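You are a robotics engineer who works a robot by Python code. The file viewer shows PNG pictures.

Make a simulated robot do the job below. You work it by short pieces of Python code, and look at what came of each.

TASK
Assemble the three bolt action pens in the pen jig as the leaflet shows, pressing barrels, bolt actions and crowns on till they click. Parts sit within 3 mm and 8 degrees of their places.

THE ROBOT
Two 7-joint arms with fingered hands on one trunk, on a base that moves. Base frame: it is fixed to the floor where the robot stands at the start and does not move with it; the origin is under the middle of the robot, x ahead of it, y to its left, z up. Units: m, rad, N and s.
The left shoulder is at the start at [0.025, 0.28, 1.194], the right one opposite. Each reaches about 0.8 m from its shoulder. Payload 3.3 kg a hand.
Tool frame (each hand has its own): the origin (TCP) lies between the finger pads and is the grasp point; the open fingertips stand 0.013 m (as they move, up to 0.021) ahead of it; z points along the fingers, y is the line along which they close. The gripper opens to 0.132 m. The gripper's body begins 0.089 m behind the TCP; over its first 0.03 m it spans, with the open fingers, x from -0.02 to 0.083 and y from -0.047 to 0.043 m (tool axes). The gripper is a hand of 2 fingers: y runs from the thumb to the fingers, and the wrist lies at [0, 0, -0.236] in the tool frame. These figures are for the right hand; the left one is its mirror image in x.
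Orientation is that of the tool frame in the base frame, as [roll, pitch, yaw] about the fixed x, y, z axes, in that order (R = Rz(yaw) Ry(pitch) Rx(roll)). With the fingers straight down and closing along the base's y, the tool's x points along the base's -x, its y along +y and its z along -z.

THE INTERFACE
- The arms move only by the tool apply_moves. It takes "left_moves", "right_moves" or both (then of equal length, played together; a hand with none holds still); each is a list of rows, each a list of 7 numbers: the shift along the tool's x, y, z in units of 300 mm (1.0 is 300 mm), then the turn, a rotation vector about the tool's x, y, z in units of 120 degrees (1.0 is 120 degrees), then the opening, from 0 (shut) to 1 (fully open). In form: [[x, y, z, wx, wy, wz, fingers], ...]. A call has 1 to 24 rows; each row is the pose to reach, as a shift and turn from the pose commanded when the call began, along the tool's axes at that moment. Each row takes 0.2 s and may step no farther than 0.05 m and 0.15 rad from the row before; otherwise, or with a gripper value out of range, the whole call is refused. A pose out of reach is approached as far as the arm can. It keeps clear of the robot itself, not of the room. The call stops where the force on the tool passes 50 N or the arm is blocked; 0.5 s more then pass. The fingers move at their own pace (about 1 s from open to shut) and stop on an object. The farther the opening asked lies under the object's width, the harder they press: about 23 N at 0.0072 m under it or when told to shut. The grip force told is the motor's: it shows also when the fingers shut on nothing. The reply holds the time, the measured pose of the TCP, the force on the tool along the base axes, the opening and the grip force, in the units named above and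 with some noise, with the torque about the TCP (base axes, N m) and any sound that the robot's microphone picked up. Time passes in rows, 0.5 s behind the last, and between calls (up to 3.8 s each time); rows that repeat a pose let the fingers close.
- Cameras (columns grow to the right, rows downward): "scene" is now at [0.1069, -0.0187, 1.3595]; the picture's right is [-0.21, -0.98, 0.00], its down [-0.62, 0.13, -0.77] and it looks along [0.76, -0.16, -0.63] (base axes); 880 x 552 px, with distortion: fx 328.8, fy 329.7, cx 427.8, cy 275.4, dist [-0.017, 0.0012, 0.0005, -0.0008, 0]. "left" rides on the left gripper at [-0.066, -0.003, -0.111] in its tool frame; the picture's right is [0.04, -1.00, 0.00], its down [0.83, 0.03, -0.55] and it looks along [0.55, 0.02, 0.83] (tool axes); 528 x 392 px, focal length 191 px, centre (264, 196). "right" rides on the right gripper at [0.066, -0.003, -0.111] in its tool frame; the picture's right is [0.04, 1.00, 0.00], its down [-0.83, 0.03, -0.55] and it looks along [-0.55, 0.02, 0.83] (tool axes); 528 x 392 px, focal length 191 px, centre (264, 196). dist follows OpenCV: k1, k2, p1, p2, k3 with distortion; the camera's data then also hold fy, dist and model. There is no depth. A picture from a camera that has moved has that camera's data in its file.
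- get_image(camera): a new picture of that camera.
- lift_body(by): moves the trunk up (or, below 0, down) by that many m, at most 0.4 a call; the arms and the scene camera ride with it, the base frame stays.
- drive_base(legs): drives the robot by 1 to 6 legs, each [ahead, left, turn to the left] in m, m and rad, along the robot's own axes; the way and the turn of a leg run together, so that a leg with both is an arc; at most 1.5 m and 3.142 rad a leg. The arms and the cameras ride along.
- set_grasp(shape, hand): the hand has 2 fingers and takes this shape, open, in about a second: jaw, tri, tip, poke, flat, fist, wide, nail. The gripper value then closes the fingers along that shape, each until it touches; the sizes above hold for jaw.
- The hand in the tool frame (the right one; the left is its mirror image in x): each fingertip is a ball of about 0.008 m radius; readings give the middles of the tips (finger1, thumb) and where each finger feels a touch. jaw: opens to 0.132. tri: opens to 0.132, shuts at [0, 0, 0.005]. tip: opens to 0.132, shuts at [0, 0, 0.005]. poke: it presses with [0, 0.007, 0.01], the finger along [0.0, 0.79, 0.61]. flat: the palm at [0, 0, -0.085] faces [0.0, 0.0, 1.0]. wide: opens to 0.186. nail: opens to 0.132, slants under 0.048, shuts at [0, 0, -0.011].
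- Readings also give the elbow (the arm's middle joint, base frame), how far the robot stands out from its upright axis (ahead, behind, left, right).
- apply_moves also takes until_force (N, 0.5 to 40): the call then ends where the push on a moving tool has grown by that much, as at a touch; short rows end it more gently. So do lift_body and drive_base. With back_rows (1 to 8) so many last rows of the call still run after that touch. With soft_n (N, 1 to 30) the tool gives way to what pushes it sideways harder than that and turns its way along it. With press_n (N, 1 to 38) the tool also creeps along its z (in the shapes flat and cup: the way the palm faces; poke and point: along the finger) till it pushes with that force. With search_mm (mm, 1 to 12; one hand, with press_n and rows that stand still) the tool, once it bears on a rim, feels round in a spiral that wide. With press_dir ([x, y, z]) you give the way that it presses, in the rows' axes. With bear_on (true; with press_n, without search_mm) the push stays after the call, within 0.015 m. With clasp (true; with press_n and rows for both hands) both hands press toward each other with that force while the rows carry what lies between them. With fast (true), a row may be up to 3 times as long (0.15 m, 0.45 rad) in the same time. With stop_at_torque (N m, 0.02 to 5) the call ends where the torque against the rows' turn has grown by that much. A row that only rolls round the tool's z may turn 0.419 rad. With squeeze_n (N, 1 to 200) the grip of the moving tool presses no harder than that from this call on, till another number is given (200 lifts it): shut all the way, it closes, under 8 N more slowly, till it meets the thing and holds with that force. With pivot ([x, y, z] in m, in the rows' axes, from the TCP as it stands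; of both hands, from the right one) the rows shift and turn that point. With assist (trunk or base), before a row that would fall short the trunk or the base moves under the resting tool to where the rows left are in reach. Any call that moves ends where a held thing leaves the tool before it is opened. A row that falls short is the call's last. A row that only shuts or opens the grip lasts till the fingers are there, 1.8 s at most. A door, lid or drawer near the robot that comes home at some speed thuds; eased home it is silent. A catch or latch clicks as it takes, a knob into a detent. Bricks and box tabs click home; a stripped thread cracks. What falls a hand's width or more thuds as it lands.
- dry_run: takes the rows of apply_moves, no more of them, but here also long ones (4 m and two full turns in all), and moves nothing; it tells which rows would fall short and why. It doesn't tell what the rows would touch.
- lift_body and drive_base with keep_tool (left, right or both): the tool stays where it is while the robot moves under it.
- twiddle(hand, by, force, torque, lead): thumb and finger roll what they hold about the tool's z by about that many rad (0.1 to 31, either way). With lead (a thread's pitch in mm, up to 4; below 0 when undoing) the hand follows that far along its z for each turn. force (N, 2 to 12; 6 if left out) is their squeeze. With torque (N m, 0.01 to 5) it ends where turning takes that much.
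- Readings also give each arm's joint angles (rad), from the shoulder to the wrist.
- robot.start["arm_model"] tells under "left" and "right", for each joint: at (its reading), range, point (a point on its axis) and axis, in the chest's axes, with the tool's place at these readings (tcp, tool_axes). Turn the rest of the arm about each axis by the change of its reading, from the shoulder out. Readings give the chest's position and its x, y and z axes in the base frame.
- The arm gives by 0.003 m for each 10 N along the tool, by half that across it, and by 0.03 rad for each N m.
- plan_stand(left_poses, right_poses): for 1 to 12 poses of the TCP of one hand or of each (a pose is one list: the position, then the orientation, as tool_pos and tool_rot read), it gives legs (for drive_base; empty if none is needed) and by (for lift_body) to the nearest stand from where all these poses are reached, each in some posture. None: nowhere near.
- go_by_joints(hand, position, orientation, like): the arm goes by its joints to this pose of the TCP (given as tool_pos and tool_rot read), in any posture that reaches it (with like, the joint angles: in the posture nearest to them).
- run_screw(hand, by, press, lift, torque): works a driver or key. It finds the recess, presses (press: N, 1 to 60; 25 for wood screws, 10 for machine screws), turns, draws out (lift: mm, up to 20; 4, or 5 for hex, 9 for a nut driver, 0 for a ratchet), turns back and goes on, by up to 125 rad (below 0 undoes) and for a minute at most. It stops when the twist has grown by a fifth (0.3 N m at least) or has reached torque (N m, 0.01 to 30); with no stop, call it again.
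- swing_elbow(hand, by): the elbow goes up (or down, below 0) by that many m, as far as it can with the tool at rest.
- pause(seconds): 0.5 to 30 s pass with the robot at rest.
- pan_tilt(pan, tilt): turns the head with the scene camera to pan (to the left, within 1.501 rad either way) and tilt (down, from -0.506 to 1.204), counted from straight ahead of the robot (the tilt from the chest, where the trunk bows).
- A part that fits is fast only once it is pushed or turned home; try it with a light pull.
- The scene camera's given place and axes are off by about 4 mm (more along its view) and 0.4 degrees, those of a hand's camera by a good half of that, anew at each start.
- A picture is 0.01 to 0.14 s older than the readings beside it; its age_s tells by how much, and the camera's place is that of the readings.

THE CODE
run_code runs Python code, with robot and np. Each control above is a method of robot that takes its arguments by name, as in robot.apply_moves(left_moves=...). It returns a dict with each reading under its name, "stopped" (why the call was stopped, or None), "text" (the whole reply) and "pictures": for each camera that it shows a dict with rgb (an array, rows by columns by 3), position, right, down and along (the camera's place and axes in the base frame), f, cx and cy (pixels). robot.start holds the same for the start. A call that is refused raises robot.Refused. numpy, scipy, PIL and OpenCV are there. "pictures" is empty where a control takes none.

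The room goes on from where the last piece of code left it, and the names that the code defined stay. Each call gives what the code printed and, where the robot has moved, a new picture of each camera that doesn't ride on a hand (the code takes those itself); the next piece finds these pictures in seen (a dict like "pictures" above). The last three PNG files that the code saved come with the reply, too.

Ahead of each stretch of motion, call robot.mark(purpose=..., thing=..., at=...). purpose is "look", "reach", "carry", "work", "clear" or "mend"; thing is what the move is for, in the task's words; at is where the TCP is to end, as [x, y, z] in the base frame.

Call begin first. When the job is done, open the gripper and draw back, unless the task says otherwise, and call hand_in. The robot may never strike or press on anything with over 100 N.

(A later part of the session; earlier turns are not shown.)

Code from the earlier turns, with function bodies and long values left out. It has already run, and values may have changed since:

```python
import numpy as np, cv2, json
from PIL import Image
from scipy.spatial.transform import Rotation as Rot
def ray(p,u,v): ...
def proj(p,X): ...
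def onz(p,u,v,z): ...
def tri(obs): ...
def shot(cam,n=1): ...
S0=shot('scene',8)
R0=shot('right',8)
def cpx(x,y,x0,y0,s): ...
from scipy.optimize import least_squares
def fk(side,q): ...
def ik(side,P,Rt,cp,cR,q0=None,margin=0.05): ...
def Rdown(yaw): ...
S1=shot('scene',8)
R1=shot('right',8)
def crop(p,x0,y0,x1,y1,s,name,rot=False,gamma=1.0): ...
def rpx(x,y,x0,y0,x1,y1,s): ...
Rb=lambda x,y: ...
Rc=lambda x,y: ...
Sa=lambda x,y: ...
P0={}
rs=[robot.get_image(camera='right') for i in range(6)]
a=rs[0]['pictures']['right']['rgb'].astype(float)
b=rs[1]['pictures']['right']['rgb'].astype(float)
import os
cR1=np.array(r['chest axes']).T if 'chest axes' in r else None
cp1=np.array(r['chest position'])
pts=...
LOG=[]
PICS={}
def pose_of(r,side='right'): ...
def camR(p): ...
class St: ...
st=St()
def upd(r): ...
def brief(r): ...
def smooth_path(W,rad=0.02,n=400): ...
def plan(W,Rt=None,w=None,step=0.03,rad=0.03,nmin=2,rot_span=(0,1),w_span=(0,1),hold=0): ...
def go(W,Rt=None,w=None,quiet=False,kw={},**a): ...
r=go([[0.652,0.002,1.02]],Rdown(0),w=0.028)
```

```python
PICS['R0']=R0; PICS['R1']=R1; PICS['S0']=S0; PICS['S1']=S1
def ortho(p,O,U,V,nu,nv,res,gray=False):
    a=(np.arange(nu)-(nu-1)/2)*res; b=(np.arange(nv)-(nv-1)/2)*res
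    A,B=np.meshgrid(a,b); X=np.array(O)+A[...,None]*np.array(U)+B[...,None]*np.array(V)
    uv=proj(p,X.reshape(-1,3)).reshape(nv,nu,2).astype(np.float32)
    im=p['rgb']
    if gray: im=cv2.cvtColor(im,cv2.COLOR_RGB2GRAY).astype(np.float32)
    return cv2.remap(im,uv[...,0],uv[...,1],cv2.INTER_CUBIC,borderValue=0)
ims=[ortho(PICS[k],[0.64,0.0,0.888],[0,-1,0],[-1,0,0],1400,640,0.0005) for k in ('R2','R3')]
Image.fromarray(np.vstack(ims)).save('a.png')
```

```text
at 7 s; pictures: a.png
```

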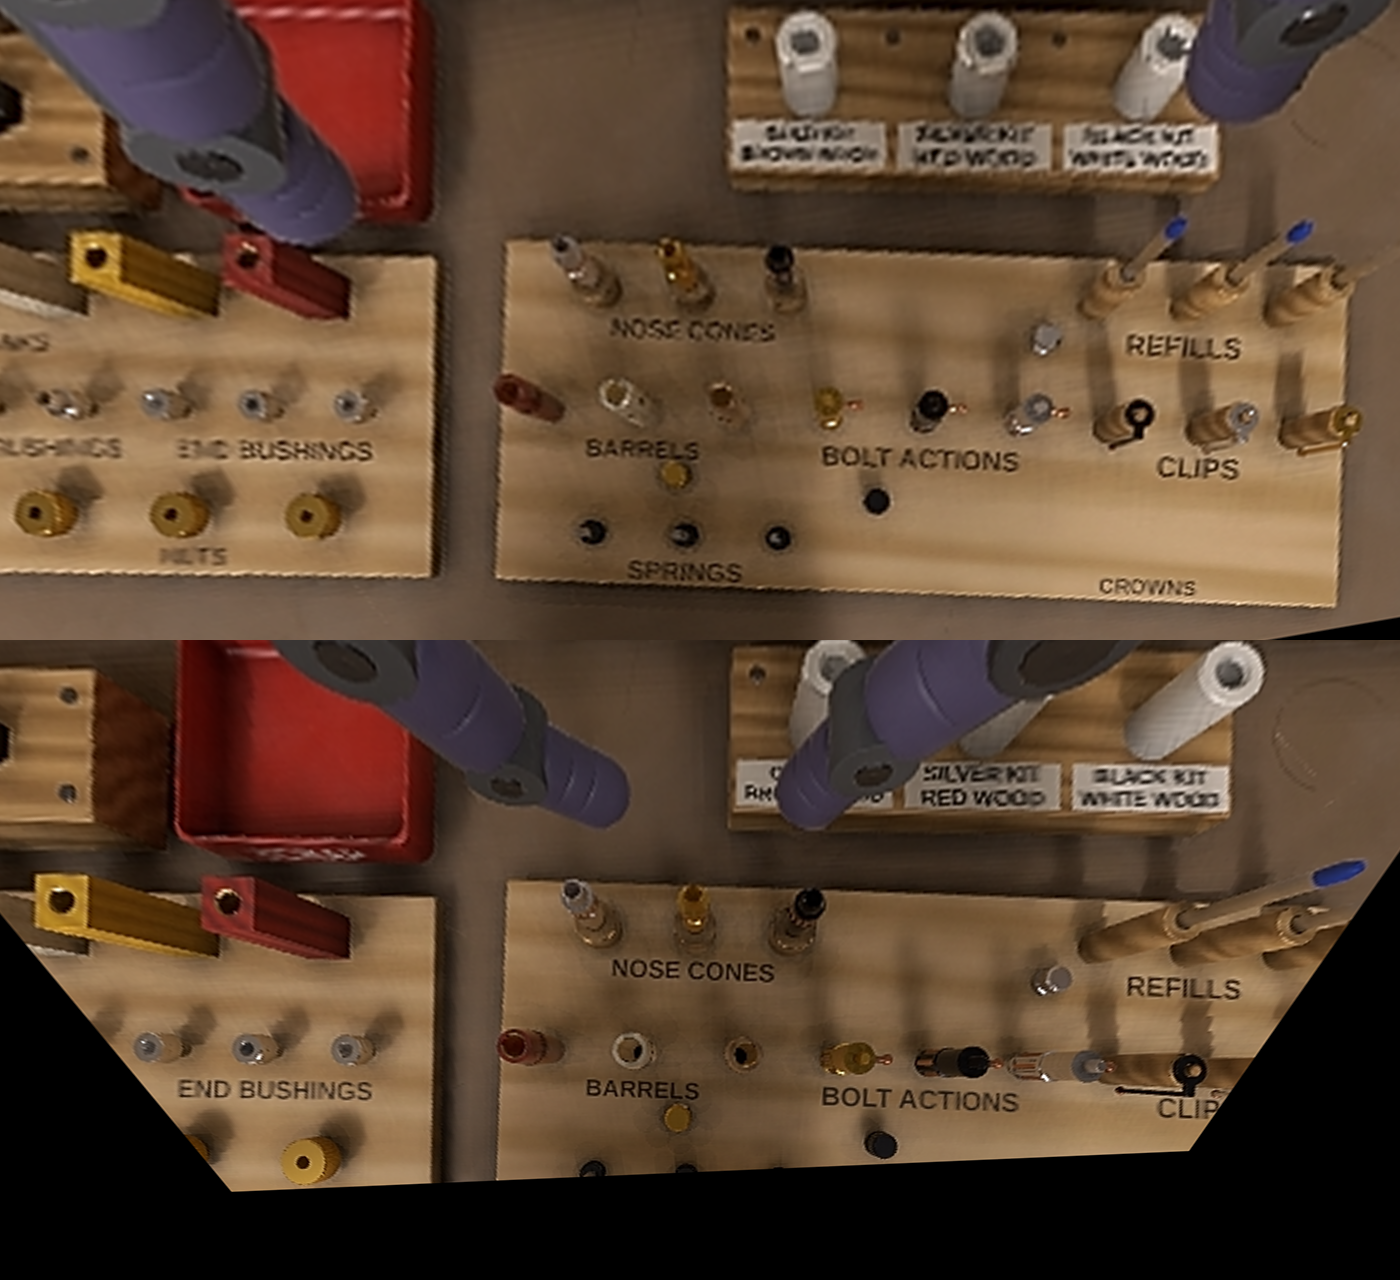

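```python
YAW=np.radians(50)
r=go([[0.652,0.002,0.972]],Rdown(YAW),w=0.024)
PICS['R4']=shot('right',4)
crop(PICS['R4'],0,0,528,392,3,'a.png',rot=True,gamma=.8)
crop(PICS['R4'],204,130,324,230,12,'b.png',rot=True,gamma=.7)
for l in LOG: print(l['R'].T@(l['cP']-l['P'])*1000, Rot.from_matrix(l['R'].T@l['cR']).as_rotvec())
```

```text
time_s: 10.2
right_tool_pos: [0.6498, 0.0023, 0.974]
right_tool_rot: [3.139, 0.008, -2.274]
right_wrist_force: [-0.2, -0.5, -0.9]
right_torque: [0.0, 0.02, 0.0]
right_width: 0.0246
right_gripper_force: 0.1
right_fingertips: [[0.0, 0.0198, 0.0046], [0.0002, -0.0206, 0.0048]]
right_joint angles: [1.843, 0.152, -2.204, 1.52, -0.984, 0.29, 0.634]
right joints allow a turn about the tool's z of: [2.618, -3.84]
[  65.0512   -2.6793 -111.6423] [-0.4651 -0.447   1.4813]
[  65.2025   -2.2365 -112.2877] [-0.4678 -0.4446  1.4822]
[  65.1379   -4.6963 -113.0373] [-0.4634 -0.4433  1.4845]
at 10 s; pictures: scene, a.png, b.png
```

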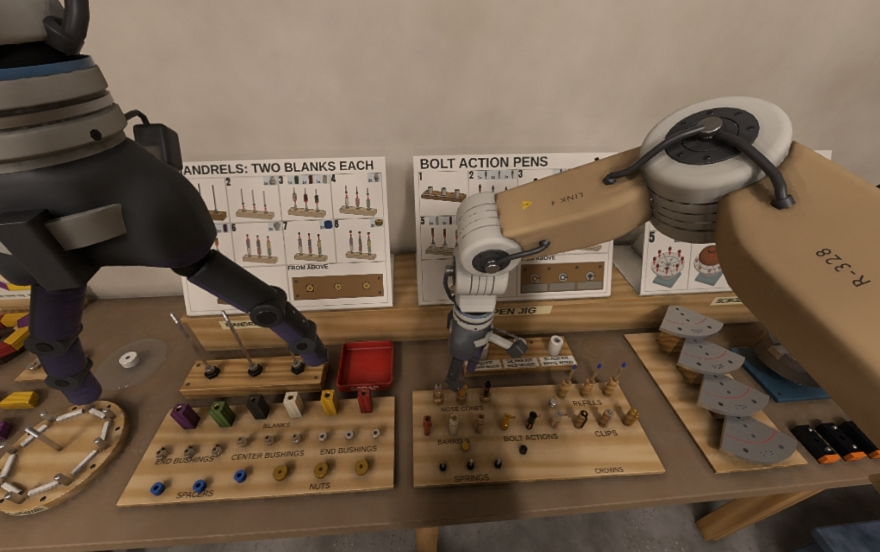

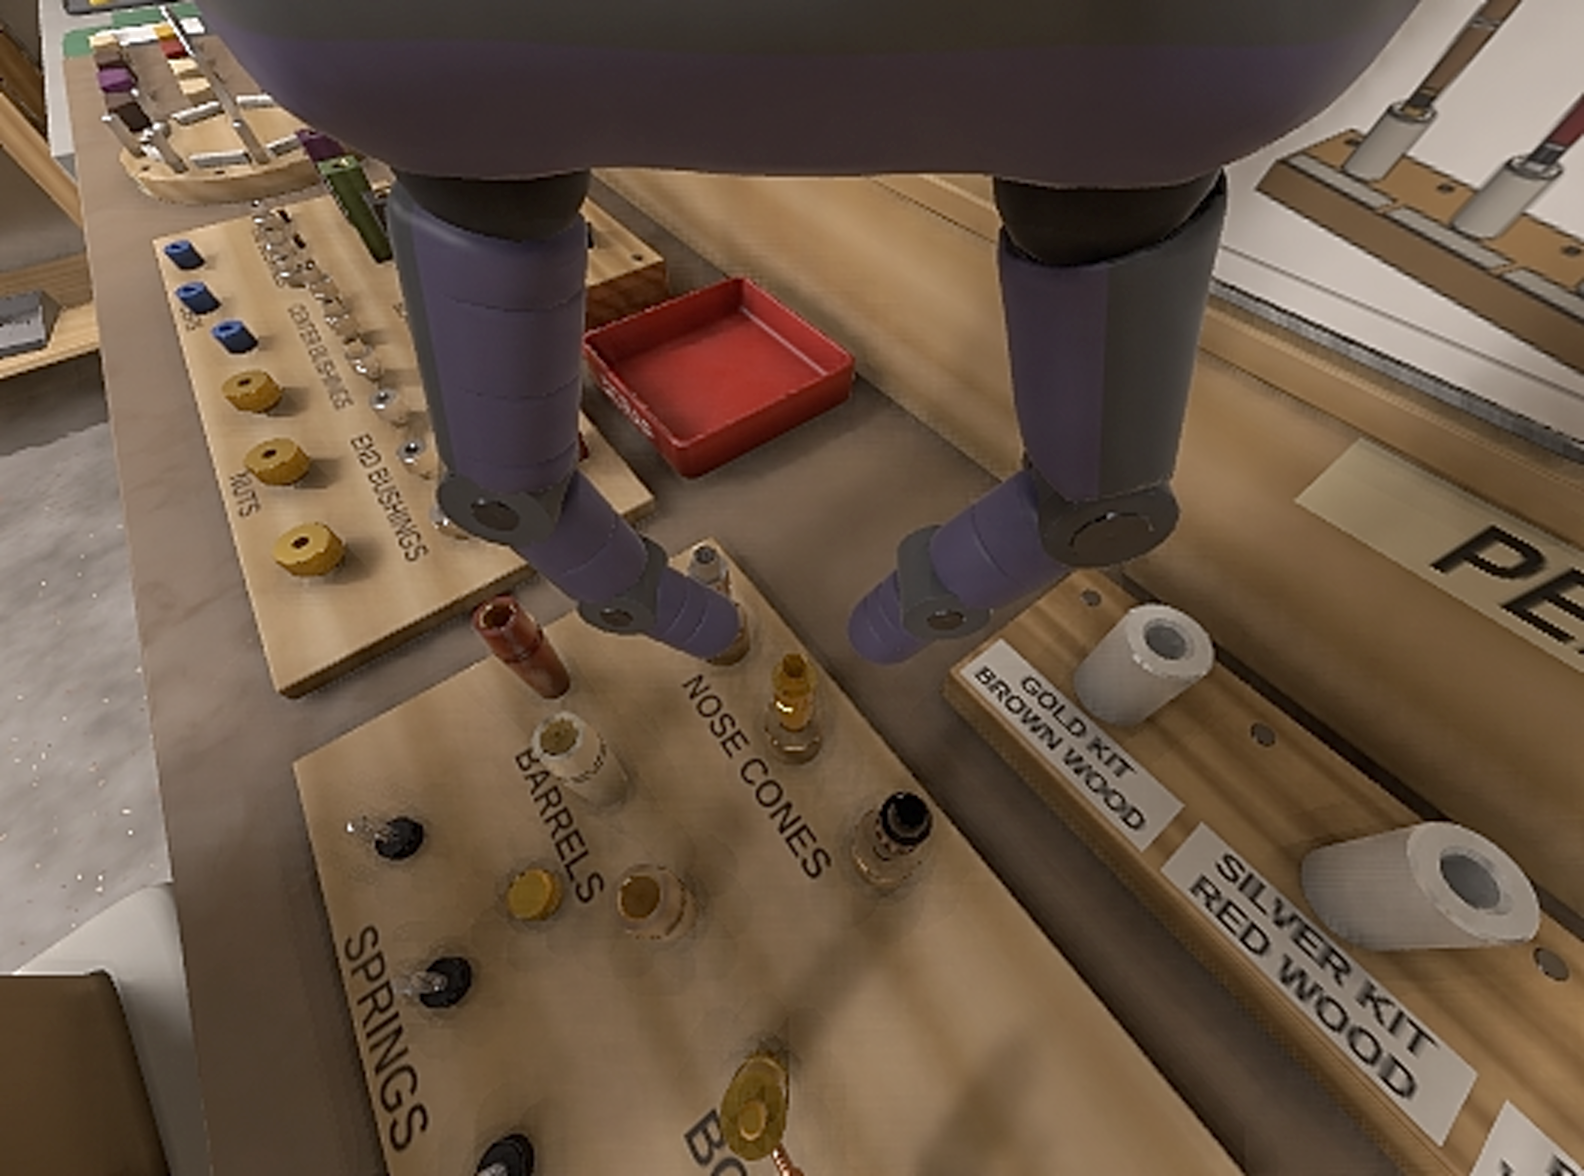

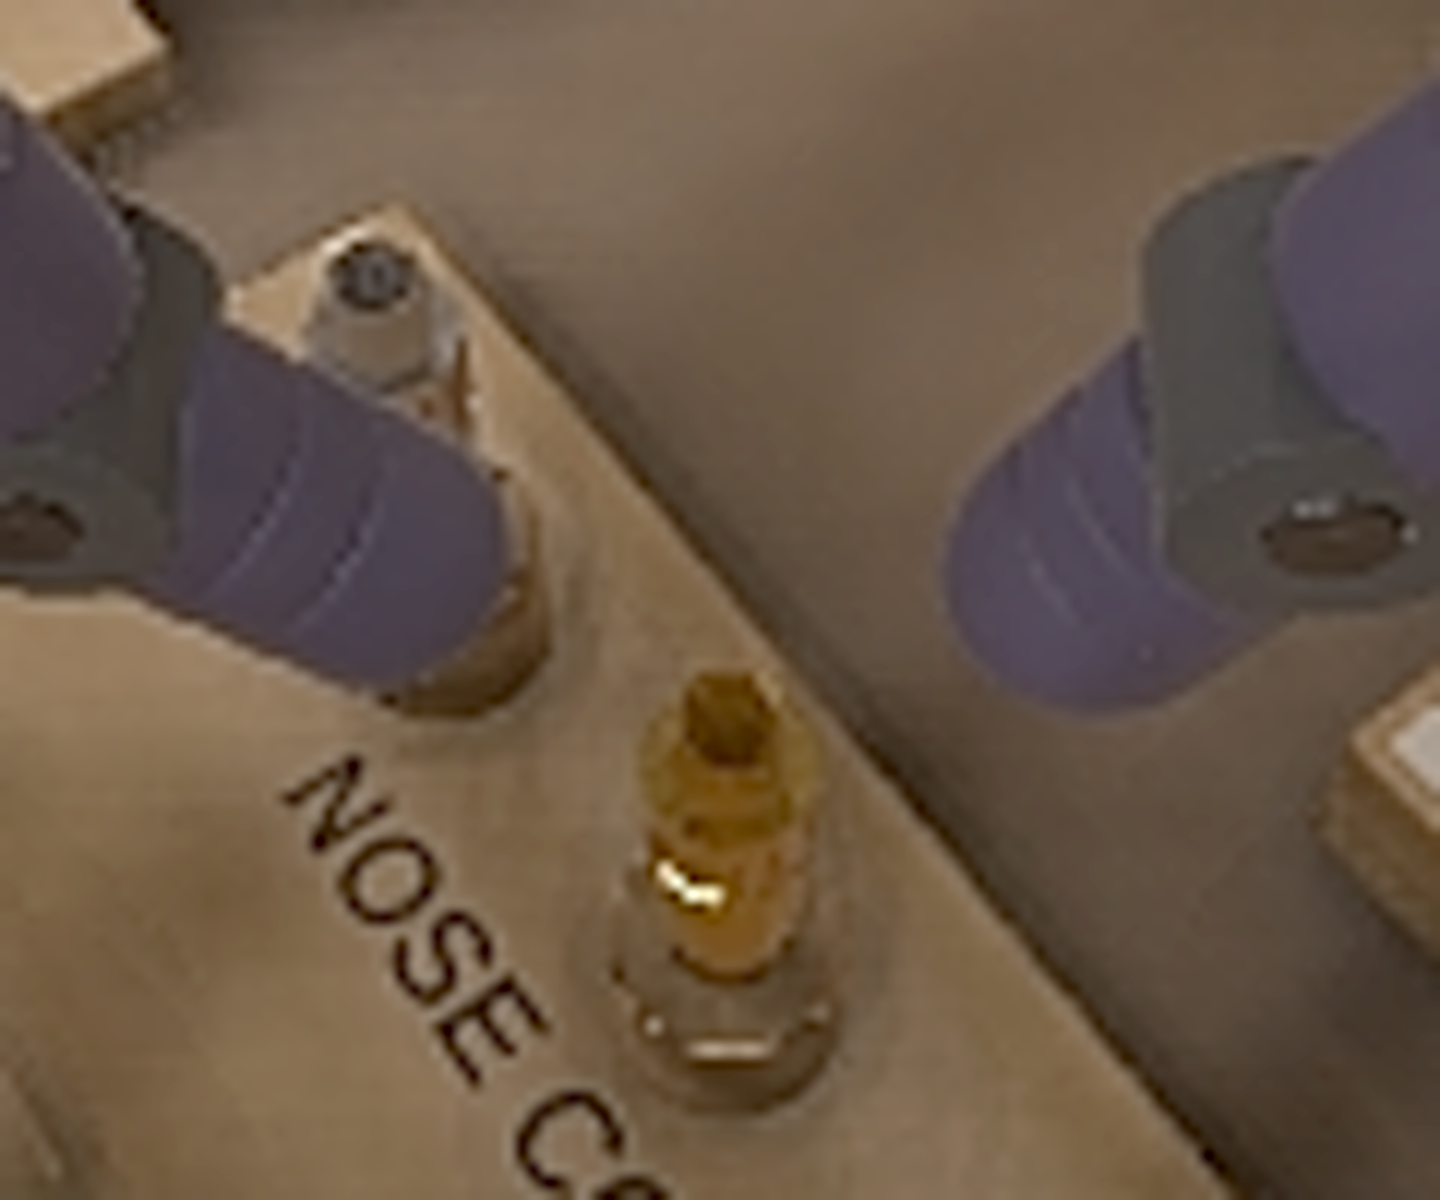

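```python
def o2w(px,py): return [0.64-(py-319.5)*0.0005, -(px-699.5)*0.0005]
LM={}
for nm,(px,py,wd) in {'NOSE':(645,329,75),'CONES':(730,331,90),'BARR':(620,448,75),'BOLT':(855,458,75),'ACTI':(930,460,70),'IONS':(990,461,65),'REFI':(1155,346,65),'ILLS':(1212,348,65),'CLIPS':(1197,468,90),'SPRI':(657,571,65),'INGS':(712,573,65),'CROWNS':(1147,587,105),'END':(203,449,60),'BUSH':(270,450,70),'HINGS':(338,451,75),'NUTS':(193,557,75)}.items():
    LM[nm]=dict(X=np.array(o2w(px,py)+[0.888]),w=wd*0.0005,h=0.016,pl=0)
for nm,y in {'jG':-0.054,'jS':-0.135,'jK':-0.216}.items():
    for s,dy in (('a',0.016),('b',-0.016)):
        LM[nm+s]=dict(X=np.array([0.7215,y+dy,0.899]),w=0.036,h=0.022,pl=1)
RES=0.0003
def hp(im,s1,s2): return cv2.GaussianBlur(im,(0,0),s1)-cv2.GaussianBlur(im,(0,0),s2)
def scale_at(p,X):
    uv=proj(p,[X,X+[0.001,0,0],X+[0,0.001,0]]); J=np.stack([uv[1]-uv[0],uv[2]-uv[0]],1)
    return np.linalg.svd(J)[1][-1],uv[0]
def patch(p,L,m=0):
    return ortho(p,L['X'],[0,-1,0],[-1,0,0],int(L['w']/RES)+2*m,int(L['h']/RES)+2*m,RES,gray=True)
def visible(p,L):
    c=np.array([L['X']+[a*L['h']/2,b*L['w']/2,0] for a in(-1,1) for b in(-1,1)])
    if np.min((c-p['position'])@p['along'])<0.02: return False
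    uv=proj(p,c); H,W=p['rgb'].shape[:2]
    return uv.min()>2 and uv[:,0].max()<W-3 and uv[:,1].max()<H-3
def match(p,L,m=14):
    if not visible(p,L): return None
    sc,_=scale_at(p,L['X']); s=max(1.0,0.6/min(sc,L['sc'])/(RES*1000))
    T=hp(L['T'],s,3*s+4)[10:-10,10:-10]; I=hp(patch(p,L,m+10),s,3*s+4)[10:-10,10:-10]
    c=cv2.matchTemplate(I,T,cv2.TM_CCOEFF_NORMED); j,i=np.unravel_index(c.argmax(),c.shape)
    if not(0<i<2*m and 0<j<2*m): return None
    di=(c[j,i-1]-c[j,i+1])/(2*(c[j,i-1]-2*c[j,i]+c[j,i+1])); dj=(c[j-1,i]-c[j+1,i])/(2*(c[j-1,i]-2*c[j,i]+c[j+1,i]))
    X=L['X']+np.array([-(j+dj-m)*RES,-(i+di-m)*RES,0])
    return proj(p,X)[0],c[j,i],sc
REF={'NOSE':'R4','CONES':'R4','BARR':'R3','BOLT':'R3','ACTI':'R3','IONS':'R3','REFI':'R3','ILLS':'R3','CLIPS':'R1','SPRI':'R4','INGS':'R1','CROWNS':'R1','END':'R3','BUSH':'R3','HINGS':'R3','NUTS':'R1','jGa':'R4','jGb':'R4','jSa':'R4','jSb':'R3','jKa':'R3','jKb':'R3'}
for k,L in LM.items():
    p=PICS[REF[k]]; L['T']=patch(p,L,10); L['sc']=scale_at(p,L['X'])[0]
OBS={}
def observe(name,thr=0.8):
    p=PICS[name]; OBS[name]={}
    for k,L in LM.items():
        m=match(p,L)
        if m is not None and m[1]>thr: OBS[name][k]=m[0]
    return OBS[name]
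for n in ('R1','R2','R3','R4'): print(n,list(observe(n,0.72)))
def corr(p,e):
    q=dict(p); R=camR(p); R2=R@Rot.from_rotvec(e[3:6]).as_matrix()
    q['position']=np.array(p['position'])+R@e[:3]; q['right'],q['down'],q['along']=R2.T
    return q
def BA(names,free=0.0,verbose=True):
    keys=[k for k in LM if sum(k in OBS[n] for n in names)>=2]
    def un(x):
        e=x[:6]; zs=x[6:8]; xy=x[8:8+2*len(keys)].reshape(-1,2); d=x[8+2*len(keys):].reshape(-1,6)
        return e,zs,{k:np.r_[xy[i],zs[LM[k]['pl']]] for i,k in enumerate(keys)},d
    def f(x,rep=False):
        e,zs,X,d=un(x); res=[]
        for i,n in enumerate(names):
            q=corr(PICS[n],e+(d[i] if free else 0)); ks=[k for k in keys if k in OBS[n]]
            if not ks: continue
            rr=(proj(q,[X[k] for k in ks])-np.array([OBS[n][k] for k in ks]))
            if rep: print(n,len(ks),'rms',round(float(np.sqrt((rr**2).mean())),3),'mean',rr.mean(0), (d[i]*1000).round(2) if free else '')
            res.append(rr.ravel()/0.1)
        res.append(e/np.array([.002,.002,.003,.004,.004,.004]))
        if free: res.append((d/np.array([.001,.001,.001,.003,.003,.003])/free).ravel())
        return np.concatenate(res)
    x0=np.r_[np.zeros(6),0.888,0.899,np.concatenate([LM[k]['X'][:2] for k in keys]),np.zeros(6*len(names) if free else 0)]
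    s=least_squares(f,x0,loss='soft_l1',x_scale=1e-3)
    if verbose: f(s.x,True)
    e,zs,X,d=un(s.x); C=np.linalg.inv(s.jac.T@s.jac)
    print('e',e*1000,'sd',np.sqrt(np.diag(C))[:8]*1000,'z',zs)
    return e,zs,X
E,zs,LX=BA(['R1','R2','R3','R4']); _=BA(['R1','R2','R3','R4'],free=1)
```

```text
R1 ['NOSE', 'CONES', 'BARR', 'BOLT', 'ACTI', 'IONS', 'REFI', 'ILLS', 'CLIPS', 'SPRI', 'INGS', 'CROWNS', 'END', 'BUSH', 'HINGS', 'NUTS', 'jGa', 'jGb', 'jSa', 'jSb', 'jKa', 'jKb']
R2 ['NOSE', 'CONES', 'BARR', 'BOLT', 'ACTI', 'IONS', 'REFI', 'ILLS', 'CLIPS', 'SPRI', 'INGS', 'CROWNS', 'END', 'BUSH', 'HINGS', 'NUTS', 'jGa', 'jGb', 'jSa', 'jSb', 'jKa', 'jKb']
R3 ['NOSE', 'CONES', 'BARR', 'BOLT', 'ACTI', 'IONS', 'REFI', 'ILLS', 'END', 'BUSH', 'HINGS', 'jSa', 'jSb', 'jKa', 'jKb']
R4 ['NOSE', 'CONES', 'BARR', 'SPRI', 'END', 'BUSH', 'HINGS', 'NUTS', 'jGa', 'jGb', 'jSa', 'jSb']
R1 22 rms 0.152 mean [0.0843 0.1494] 
R2 22 rms 0.182 mean [-0.0871 -0.1488] 
R3 15 rms 0.167 mean [-0.0415  0.0411] 
R4 12 rms 0.244 mean [-0.0505 -0.1775] 
e [ 0.1953 -0.1944  0.2441 -3.8057  1.3358 -3.8717] sd [0.196  1.4379 2.1304 0.7869 0.6125 1.9246 2.5699 2.6037] z [0.889  0.8993]
R1 22 rms 0.041 mean [ 0.004  -0.0001] [-0.26  0.25  0.11 -0.11  0.98  0.68]
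R2 22 rms 0.038 mean [-0.0003  0.0013] [-0.06 -0.45  0.08 -0.45 -0.32  1.1 ]
R3 15 rms 0.028 mean [0.0021 0.0006] [ 0.15  0.4  -0.74  0.02 -0.23 -0.1 ]
R4 12 rms 0.043 mean [ 0.0032 -0.0045] [ 0.09 -0.14  0.5  -0.68  0.7  -0.65]
e [-0.2792  0.2558  0.3807 -2.521   2.1428  1.8841] sd [1.3916 1.6679 2.4863 2.5534 3.0054 4.0448 3.2427 3.225 ] z [0.8898 0.8998]
at 10 s; pictures: none, as the robot has not moved
```

```python
r_=robot.get_image(camera='right'); print(r_['text'],r_['taken'])
PICS['R5']=shot('right',4)
print(PICS['R5']['position']*1000,PICS['R4']['position']*1000,PICS['R5']['along'],PICS['R4']['along'])
print(np.abs(PICS['R5']['rgb'].astype(float)-PICS['R4']['rgb']).mean())
observe('R5',0.72)
for k in OBS['R5']:
    if k in OBS['R4']: print(k,OBS['R5'][k]-OBS['R4'][k])
print(seen.keys())
```

```text
taken 
[ 610.9  -51.3 1086.5] [ 610.9  -51.3 1086.5] [ 0.3402  0.4402 -0.831 ] [ 0.3402  0.4402 -0.831 ]
2.9163461786229643
NOSE [0.0007 0.0028]
CONES [-0.0014  0.0005]
BARR [-0.0007  0.0017]
SPRI [-0.0007 -0.0009]
END [ 0.0053 -0.0032]
BUSH [0.0009 0.0009]
HINGS [ 0.0063 -0.0033]
NUTS [0.0051 0.0049]
jGa [ 0.0002 -0.0008]
jGb [-0.0019  0.0005]
jSa [-0.0005 -0.0007]
jSb [-0.0023 -0.0026]
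dict_keys(['scene'])
at 10 s; pictures: none, as the robot has not moved
```

```python
def view(p,x0,y0,x1,y1,s,curves=(),name='a.png',gamma=.75,rot=True,save=True):
    x0=max(0,int(x0));y0=max(0,int(y0));x1=min(p['rgb'].shape[1],int(x1));y1=min(p['rgb'].shape[0],int(y1))
    im=cv2.resize(p['rgb'][y0:y1,x0:x1],None,fx=s,fy=s,interpolation=cv2.INTER_CUBIC)
    im=(255*(im/255.)**gamma).astype(np.uint8).copy()
    for c in curves:
        uv,col=c[0],c[1]
        q=((np.array(uv)-[x0,y0]+.5)*s-.5)
        if len(c)>2 and c[2]=='dots':
            for a in q: cv2.circle(im,(int(a[0]*16),int(a[1]*16)),20,col,-1,cv2.LINE_AA,4)
        else: cv2.polylines(im,[np.round(q*16).astype(np.int32)],False,col,1,cv2.LINE_AA,4)
    if rot: im=np.ascontiguousarray(im[::-1,::-1])
    if save: Image.fromarray(im).save(name)
    return im
def basis(a):
    a=np.array(a,float); a=a/np.linalg.norm(a); u=np.cross(a,[0,1,0.01]); u/=np.linalg.norm(u); return a,u,np.cross(a,u)
def circ(c,r,a=(0,0,1),n=49):
    a,u,v=basis(a); t=np.linspace(0,2*np.pi,n)[:,None]
    return np.array(c)+r*(np.cos(t)*u+np.sin(t)*v)
def ballsil(p,c,r,n=49):
    d=np.array(c)-p['position']; D=np.linalg.norm(d); d=d/D
    return circ(np.array(c)-d*r*r/D,r*np.sqrt(1-r*r/D/D),d,n)
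MR=Rot.from_rotvec(np.mean([Rot.from_matrix(l['R'].T@l['cR']).as_rotvec() for l in LOG],0)).as_matrix()
print(MR.T)
Mt=np.array([0.066,-0.003,-0.111])
def toolcam(p,Mt_=None,MR_=None):
    q=dict(p); q['position']=Mt if Mt_ is None else Mt_; q['right'],q['down'],q['along']=(MR if MR_ is None else MR_).T; return q
def grayf(p): return cv2.cvtColor(p['rgb'],cv2.COLOR_RGB2GRAY).astype(np.float32)
from scipy.ndimage import map_coordinates
def sample(p,uv):
    uv=np.asarray(uv); im=p['rgb'].astype(np.float32)
    return np.stack([map_coordinates(im[...,c],[uv[...,1],uv[...,0]],order=3,mode='nearest') for c in range(3)],-1)
tc=toolcam(PICS['R4'])
cur=[(proj(tc,ballsil(tc,t,0.008)),(0,255,0),'dots') for t in ([0,0.0202,0.0047],[0,-0.0202,0.0047])]
view(tc,204,160,324,220,12,cur)
ims=[ortho(PICS[k],[0.81,-0.13,0.94],[0,-1,0],[0,0,-1],1000,300,0.0005) for k in ('R1','R3','R4')]
Image.fromarray(np.vstack(ims)).save('b.png')
```

```text
[[ 0.041   0.9992 -0.0012]
 [-0.8334  0.0336 -0.5516]
 [-0.5511  0.0236  0.8341]]
at 10 s; pictures: a.png, b.png
```

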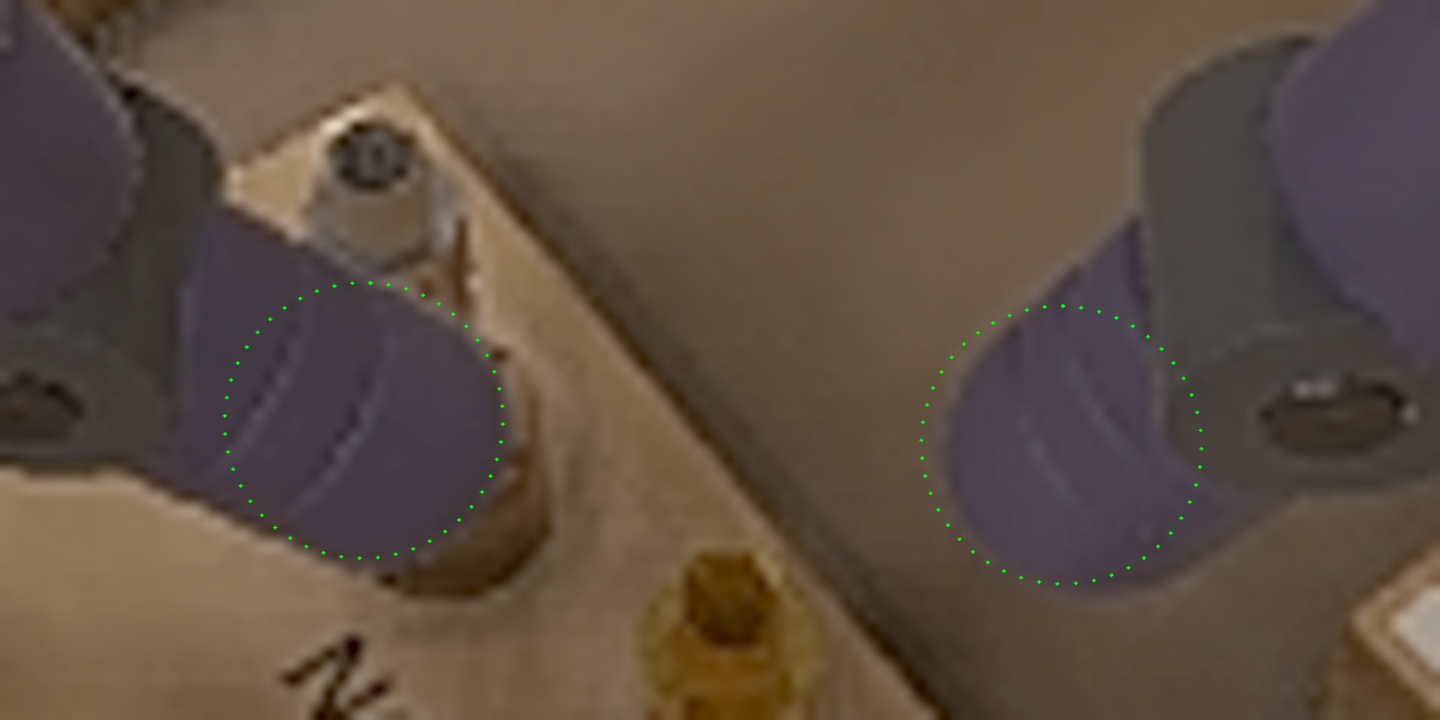

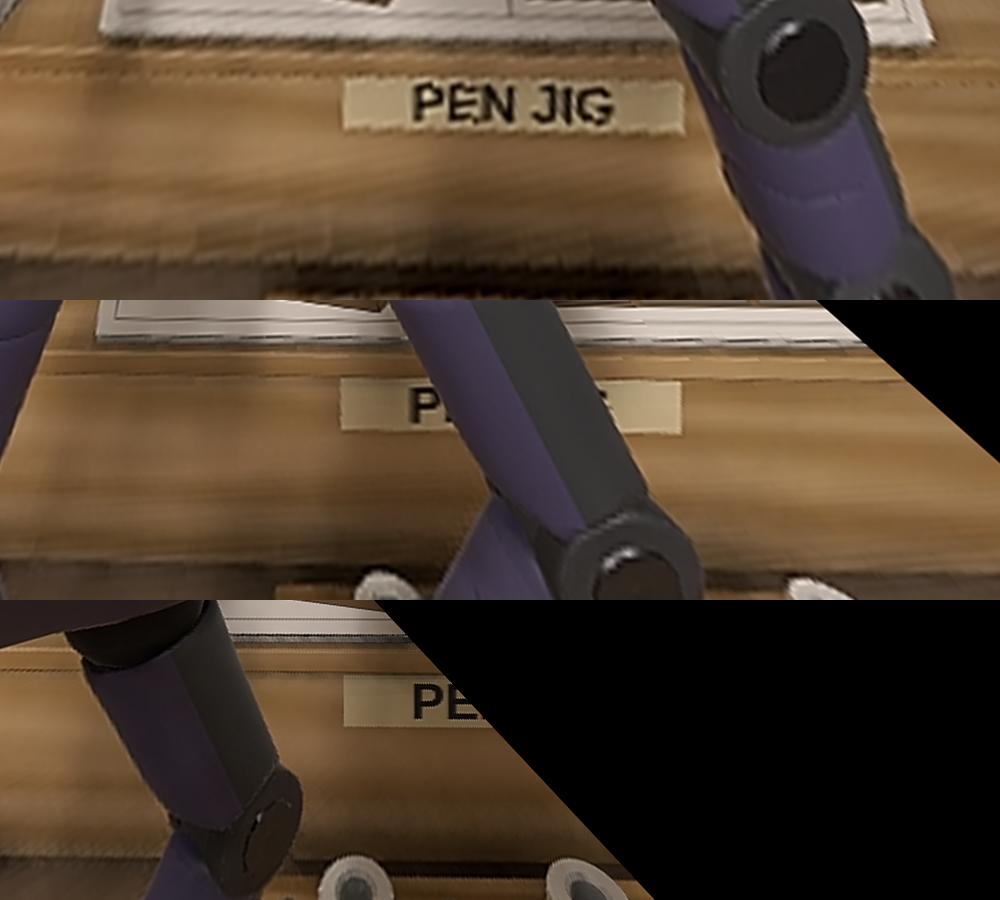

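```python
for L in LM.values(): L['U']=np.array([0,-1.,0]); L['V']=np.array([-1.,0,0])
def scale_at(p,L):
    X=L['X']; uv=proj(p,[X,X+0.001*L['U'],X+0.001*L['V']]); J=np.stack([uv[1]-uv[0],uv[2]-uv[0]],1)
    return np.linalg.svd(J)[1][-1]
def patch(p,L,m=0): return ortho(p,L['X'],L['U'],L['V'],int(L['w']/RES)+2*m,int(L['h']/RES)+2*m,RES,gray=True)
def visible(p,L):
    c=np.array([L['X']+a*L['h']/2*L['V']+b*L['w']/2*L['U'] for a in(-1,1) for b in(-1,1)])
    if np.min((c-p['position'])@p['along'])<0.02: return False
    uv=proj(p,c); H,W=p['rgb'].shape[:2]
    return uv.min()>2 and uv[:,0].max()<W-3 and uv[:,1].max()<H-3
def match(p,L,m=14):
    if not visible(p,L): return None
    sc=scale_at(p,L)
    if sc<0.2: return None
    s=max(1.0,0.6/min(sc,L['sc'])/(RES*1000))
    T=hp(L['T'],s,3*s+4)[10:-10,10:-10]; I=hp(patch(p,L,m+10),s,3*s+4)[10:-10,10:-10]
    c=cv2.matchTemplate(I,T,cv2.TM_CCOEFF_NORMED); j,i=np.unravel_index(c.argmax(),c.shape)
    if not(0<i<2*m and 0<j<2*m): return None
    di=(c[j,i-1]-c[j,i+1])/(2*(c[j,i-1]-2*c[j,i]+c[j,i+1])); dj=(c[j-1,i]-c[j+1,i])/(2*(c[j-1,i]-2*c[j,i]+c[j+1,i]))
    X=L['X']+(j+dj-m)*RES*L['V']+(i+di-m)*RES*L['U']
    return proj(p,X)[0],c[j,i],sc
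CAM={}; DP={}
SIG=np.array([.0006,.0006,.0006,.0012,.0012,.0012])
def observe(name,thr=0.82):
    p=CAM.get(name) or corr(PICS[name],E); OBS[name]={}
    for k,L in LM.items():
        m=match(p,L)
        if m is not None and m[1]>thr: OBS[name][k]=m[0]
    return OBS[name]
def locate(name,verbose=True):
    o=observe(name); ks=list(o)
    X=np.array([LM[k]['X'] for k in ks]).reshape(-1,3); uv=np.array([o[k] for k in ks]).reshape(-1,2)
    def f(d):
        rr=((proj(corr(PICS[name],E+d),X)-uv)/0.08).ravel() if len(ks) else []
        return np.r_[rr,d/SIG]
    s=least_squares(f,np.zeros(6),loss='soft_l1',f_scale=2,x_scale=1e-3); DP[name]=s.x; CAM[name]=corr(PICS[name],E+s.x)
    if verbose: print(name,'landmarks',len(ks),'rms px',round(float(np.sqrt(np.mean(s.fun[:-6]**2))*0.08),3) if len(ks) else None,'d',(s.x*1000).round(2))
    return CAM[name]
def addlm(k,X,w,h,pl,ref,U=(0,-1,0),V=(-1,0,0)):
    L=dict(X=np.array(X,float),w=w,h=h,pl=pl,U=np.array(U,float),V=np.array(V,float)); LM[k]=L; REF[k]=ref
    L['T']=patch(CAM[ref],L,10); L['sc']=scale_at(CAM[ref],L)
def GBA(names,verbose=True):
    global E
    keys=[k for k in LM if sum(k in OBS[n] for n in names)>=2]; nk=len(keys); idx={k:i for i,k in enumerate(keys)}
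    X0=np.array([LM[k]['X'] for k in keys]); pl=np.array([LM[k]['pl'] for k in keys])
    ob=[([idx[k] for k in OBS[n] if k in idx],np.array([OBS[n][k] for k in OBS[n] if k in idx]).reshape(-1,2)) for n in names]
    def f(x):
        e=x[:6]; X=X0+x[6:6+3*nk].reshape(-1,3); d=x[6+3*nk:].reshape(-1,6); res=[]
        for i,n in enumerate(names):
            if len(ob[i][0]): res.append(((proj(corr(PICS[n],e+d[i]),X[ob[i][0]])-ob[i][1])/0.06).ravel())
        res+= [e/np.array([.0015,.0015,.002,.004,.004,.004]),(d/SIG).ravel(),((X-X0)/0.01).ravel()]
        for g in (0,1):
            z=X[pl==g,2]; res.append((z-z.mean())/0.0001)
        return np.concatenate(res)
    x0=np.r_[E,np.zeros(3*nk),np.concatenate([DP.get(n,np.zeros(6)) for n in names])]
    s=least_squares(f,x0,loss='soft_l1',f_scale=2,x_scale=1e-3,max_nfev=15)
    E=s.x[:6]; X=X0+s.x[6:6+3*nk].reshape(-1,3); d=s.x[6+3*nk:].reshape(-1,6)
    for i,n in enumerate(names): DP[n]=d[i]; CAM[n]=corr(PICS[n],E+d[i])
    for k in keys: LM[k]['X']=X[idx[k]]
    for k,L in LM.items():
        L['T']=patch(CAM[REF[k]],L,10); L['sc']=scale_at(CAM[REF[k]],L)
    if verbose:
        no=2*sum(len(o[0]) for o in ob)
        print('E',(E*1000).round(2),'rms',np.sqrt(np.mean(s.fun[:no]**2))*0.06,'z0',X[pl==0,2].mean(),'z1',X[pl==1,2].mean(),'dsd',(d.std(0)*1000).round(2))
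NAMES=['R1','R2','R3','R4']
E=np.zeros(6); GBA(NAMES)
for n in NAMES: observe(n,0.75)
GBA(NAMES)
a=view(CAM['R4'],0,50,170,200,7,save=False,gamma=1); Image.fromarray(a).save('a.png')
# side views of the nose cones (vertical planes through their axes)
def side(p,c,z0,z1,half=0.015,res=0.00008,curves=(),gamma=.7):
    d=np.array([c[0],c[1],0])-np.r_[p['position'][:2],0]; d/=np.linalg.norm(d); U=np.cross(d,[0,0,1.])
    im=ortho(p,[c[0],c[1],(z0+z1)/2],U,[0,0,-1],int(2*half/res),int((z1-z0)/res),res)
    im=(255*(im/255.)**gamma).astype(np.uint8).copy()
    for z in np.arange(np.ceil(z0*200)/200,z1,0.005):
        y=int((z1-z)/res); cv2.line(im,(0,y),(12,y),(0,255,0),1); cv2.putText(im,'%d'%round(z*1000),(14,y+4),0,0.4,(0,255,0),1)
    for u in np.arange(-0.01,0.0101,0.005):
        x=int((u+half)/res); cv2.line(im,(x,0),(x,12),(0,255,0),1)
    return im
Image.fromarray(np.hstack([side(S0,P0['noseG'],0.88,0.96),side(S0,P0['noseK'],0.88,0.96),side(CAM['R4'],P0['noseG'],0.88,0.96),side(PICS['R0'],P0['noseK'],0.88,0.96)])).save('b.png')
```

```text
E [-0.56 -0.11  0.67 -3.01  2.13  2.76] rms 0.03667988216297045 z0 0.889004026325737 z1 0.8990655982886198 dsd [0.19 0.35 0.43 0.11 0.54 0.68]
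E [-0.39  0.13  0.55 -2.88  1.94  2.46] rms 0.036001952853888214 z0 0.8893830232708033 z1 0.899432712603918 dsd [0.14 0.32 0.42 0.07 0.52 0.69]
at 10 s; pictures: a.png, b.png
```

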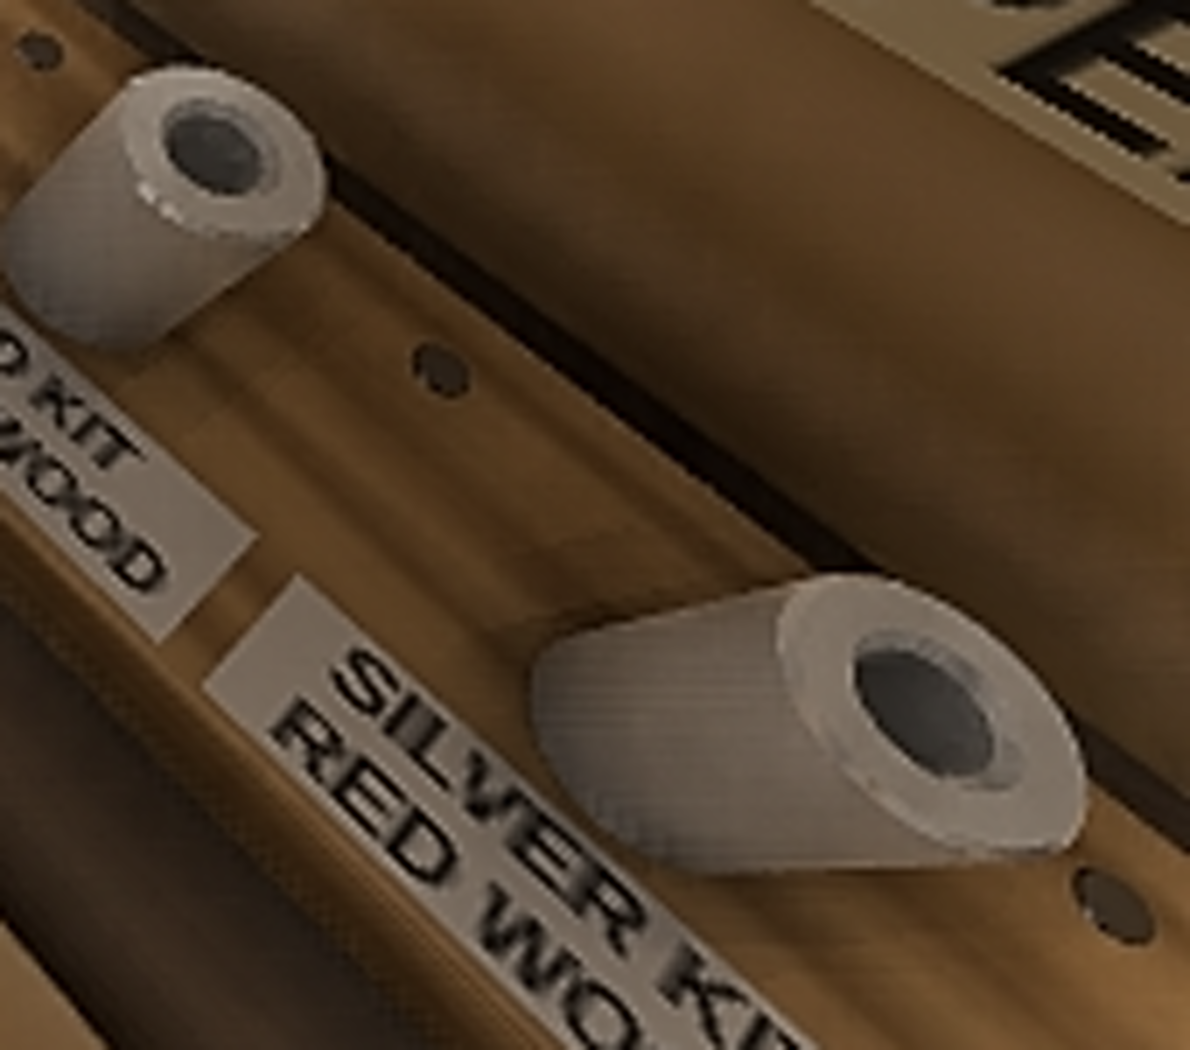

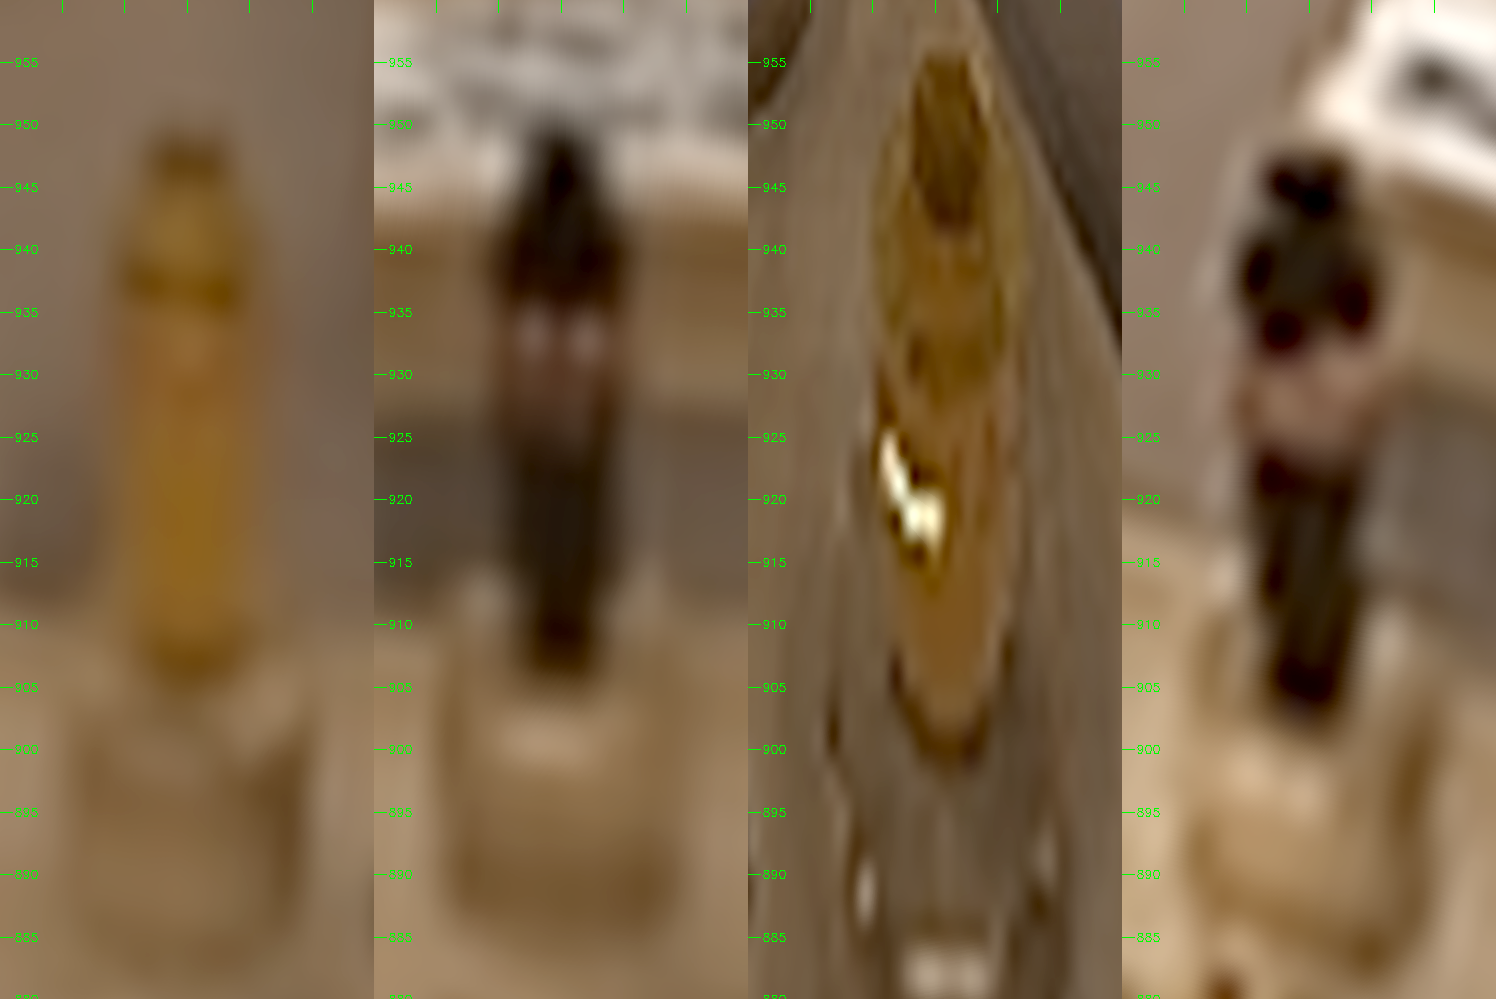

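```python
def prep(p):
    if '_sp' not in p:
        from scipy.ndimage import spline_filter
        im=p['rgb'].astype(np.float32); im=255*(im/255)**0.7
        p['_sp']=[spline_filter(im[...,c],3) for c in range(3)]
    return p['_sp']
def samp(p,uv):
    sp=prep(p); return np.stack([map_coordinates(s,[uv[...,1],uv[...,0]],order=3,mode='nearest',prefilter=False) for s in sp],-1)
def arc(p,c,r,a0=-180,a1=180,n=None,ax=(0,0,1)):
    # angle 0 = side nearest to the camera
    a=np.array(ax,float); a/=np.linalg.norm(a); d=p['position']-np.array(c); u=d-a*(d@a); u/=np.linalg.norm(u); v=np.cross(a,u)
    n=n or max(4,int((a1-a0)/12)); t=np.radians(np.linspace(a0,a1,n))[:,None]
    return np.array(c)+r*(np.cos(t)*u+np.sin(t)*v)
def sides(p,c0,r0,c1,r1,n=10,which=(1,-1)):
    c0=np.array(c0,float); c1=np.array(c1,float); L=np.linalg.norm(c1-c0); a=(c1-c0)/L
    d=p['position']-c0; h=d@a; u=d-a*h; D=np.linalg.norm(u); u/=D; v=np.cross(a,u)
    cs=np.clip((r0+(r1-r0)*h/L)/D,-0.99,0.99); sn=np.sqrt(1-cs*cs); t=np.linspace(0,1,n)[:,None]
    return [c0+t*(c1-c0)+(r0+t*(r1-r0))*(cs*u+s*sn*v) for s in which]
def edges(p,uv,rng=2.0,sig=1.2,mask=None):
    tg=np.gradient(uv,axis=0); tg/=np.linalg.norm(tg,axis=1,keepdims=True)+1e-12; nr=np.stack([-tg[:,1],tg[:,0]],1)
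    t=np.arange(-rng-0.5,rng+0.501,0.1)
    pr=sum(samp(p,uv[:,None,:]+t[None,:,None]*nr[:,None,:]+o*tg[:,None,:]) for o in(-0.6,0,0.6))/3
    d=pr[:,10:]-pr[:,:-10]; tt=t[5:-5]
    m=d.mean(-1,keepdims=True); g=np.sqrt(((d-m)**2).sum(-1)*6+3*m[...,0]**2)
    pk=np.zeros_like(g,bool); pk[:,1:-1]=(g[:,1:-1]>=g[:,:-2])&(g[:,1:-1]>=g[:,2:])
    sc=g*pk*np.exp(-tt**2/(2*sig*sig)); i=sc.argmax(1); gm=g[np.arange(len(uv)),i]*pk[np.arange(len(uv)),i]
    H,W=p['rgb'].shape[:2]; q=uv+tt[i][:,None]*nr
    w=np.clip(gm/25,0,1)*(gm>5)*((q[:,0]>1)&(q[:,0]<W-2)&(q[:,1]>1)&(q[:,1]<H-2))
    if mask is not None: w=w*~mask(q)
    return q,nr,w
def fmask(p):
    if '_fm' not in p:
        im=p['rgb'].astype(float); R,G,B=im[...,0],im[...,1],im[...,2]
        m=((B>G+5)&(B>R-4)&(R>G+2)&(B<1.6*R)).astype(np.uint8); m=cv2.morphologyEx(m,cv2.MORPH_OPEN,np.ones((5,5),np.uint8))
        p['_fm']=cv2.dilate(m,np.ones((5,5),np.uint8))>0
    m=p['_fm']; return lambda q: m[np.clip(np.round(q[:,1]).astype(int),0,m.shape[0]-1),np.clip(np.round(q[:,0]).astype(int),0,m.shape[1]-1)]
def fit(model,x0,sd,iters=(2.5,2,1.2,1.0),verbose=True):
    # model(x)-> list of (picture, Nx3 points); sd: prior widths
    x0=np.array(x0,float); sd=np.array(sd,float); x=x0.copy()
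    for rng in iters:
        cs=model(x); ed=[edges(p,proj(p,X),rng,rng*0.6,fmask(p)) for p,X in cs]
        def f(z):
            xx=x0+z*sd
            return np.concatenate([((proj(p,X)-q)*n).sum(1)*w/0.25 for (p,X),(q,n,w) in zip(model(xx),ed)]+[z])
        s=least_squares(f,(x-x0)/sd,loss='cauchy',f_scale=1.5); x=x0+s.x*sd
    W=np.concatenate([e[2] for e in ed]); rr=s.fun[:len(W)][W>0]*0.25/W[W>0]
    C=np.sqrt(np.diag(np.linalg.pinv(s.jac.T@s.jac)))*sd
    if verbose: print('fit',(x*1000).round(2),'sd',(C*1000).round(2),'n',int((W>0).sum()),'med|r|',np.median(np.abs(rr)).round(2))
    fit.last=[(p,proj(p,X),q[w>0]) for (p,X),(q,n,w) in zip(model(x),ed)]
    return x
def showfit(last=None,size=480,pad=8,pts=True):
    last=last or fit.last; ps=[]
    for p,_,_ in last:
        if not any(p is q for q in ps): ps.append(p)
    tiles=[]
    for p in ps:
        cs=[(uv,(0,255,0),'dots') for q,uv,e in last if q is p]
        al=np.vstack([c[0] for c in cs]); c=(al.min(0)+al.max(0))/2; h=int(np.ceil((al.max(0)-al.min(0)).max()/2+pad))
        s=size/(2*h); x0,y0=int(c[0])-h,int(c[1])-h
        im=cv2.warpAffine(p['rgb'],np.array([[s,0,(0.5-x0)*s-.5],[0,s,(0.5-y0)*s-.5]]),(size,size),flags=cv2.INTER_CUBIC)
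        im=(255*(im/255.)**.65).astype(np.uint8).copy()
        for uv,col,_ in cs:
            for a in (uv-[x0,y0]+.5)*s-.5: cv2.circle(im,(int(a[0]*16),int(a[1]*16)),22,col,-1,cv2.LINE_AA,4)
        tiles.append(im[::-1,::-1] if 'dist' not in p else im)
    return np.hstack(tiles)
def save(ims,name='a.png'):
    if isinstance(ims,list):
        W=max(i.shape[1] for i in ims); ims=np.vstack([np.pad(i,((0,0),(0,W-i.shape[1]),(0,0))) for i in ims])
    Image.fromarray(np.ascontiguousarray(ims)).save(name)
def cupmodel(ps):
    def m(x):
        c=np.array(x[:3]); b=np.array([x[0],x[1],0.8994]); out=[]
        for p in ps:
            out+=[(p,arc(p,c,x[3],95,265,16)),(p,arc(p,b,x[3],-80,80,12))]+[(p,s) for s in sides(p,b,x[3],c-[0,0,.002],x[3],8)]
        return out
    return m
CUP={}; ims=[]
for k,ns in (('cupL',['R1','R2','R4']),('cupM',['R1','R2','R4']),('cupR',['R1','R2','R3'])):
    CUP[k]=fit(cupmodel([CAM[n] for n in ns]),np.r_[P0[k],0.012],[.003,.003,.003,.002]); ims.append(showfit(size=360))
save(ims)
```

```text
fit [749.28 -55.1  934.45  12.97] sd [0.15 0.04 0.23 0.05] n 132 med|r| 0.1
fit [ 748.07 -135.03  934.34   12.95] sd [0.11 0.07 0.16 0.05] n 132 med|r| 0.2
fit [ 746.72 -214.96  934.61   12.95] sd [0.12 0.13 0.19 0.07] n 113 med|r| 0.1
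at 10 s; pictures: a.png
```

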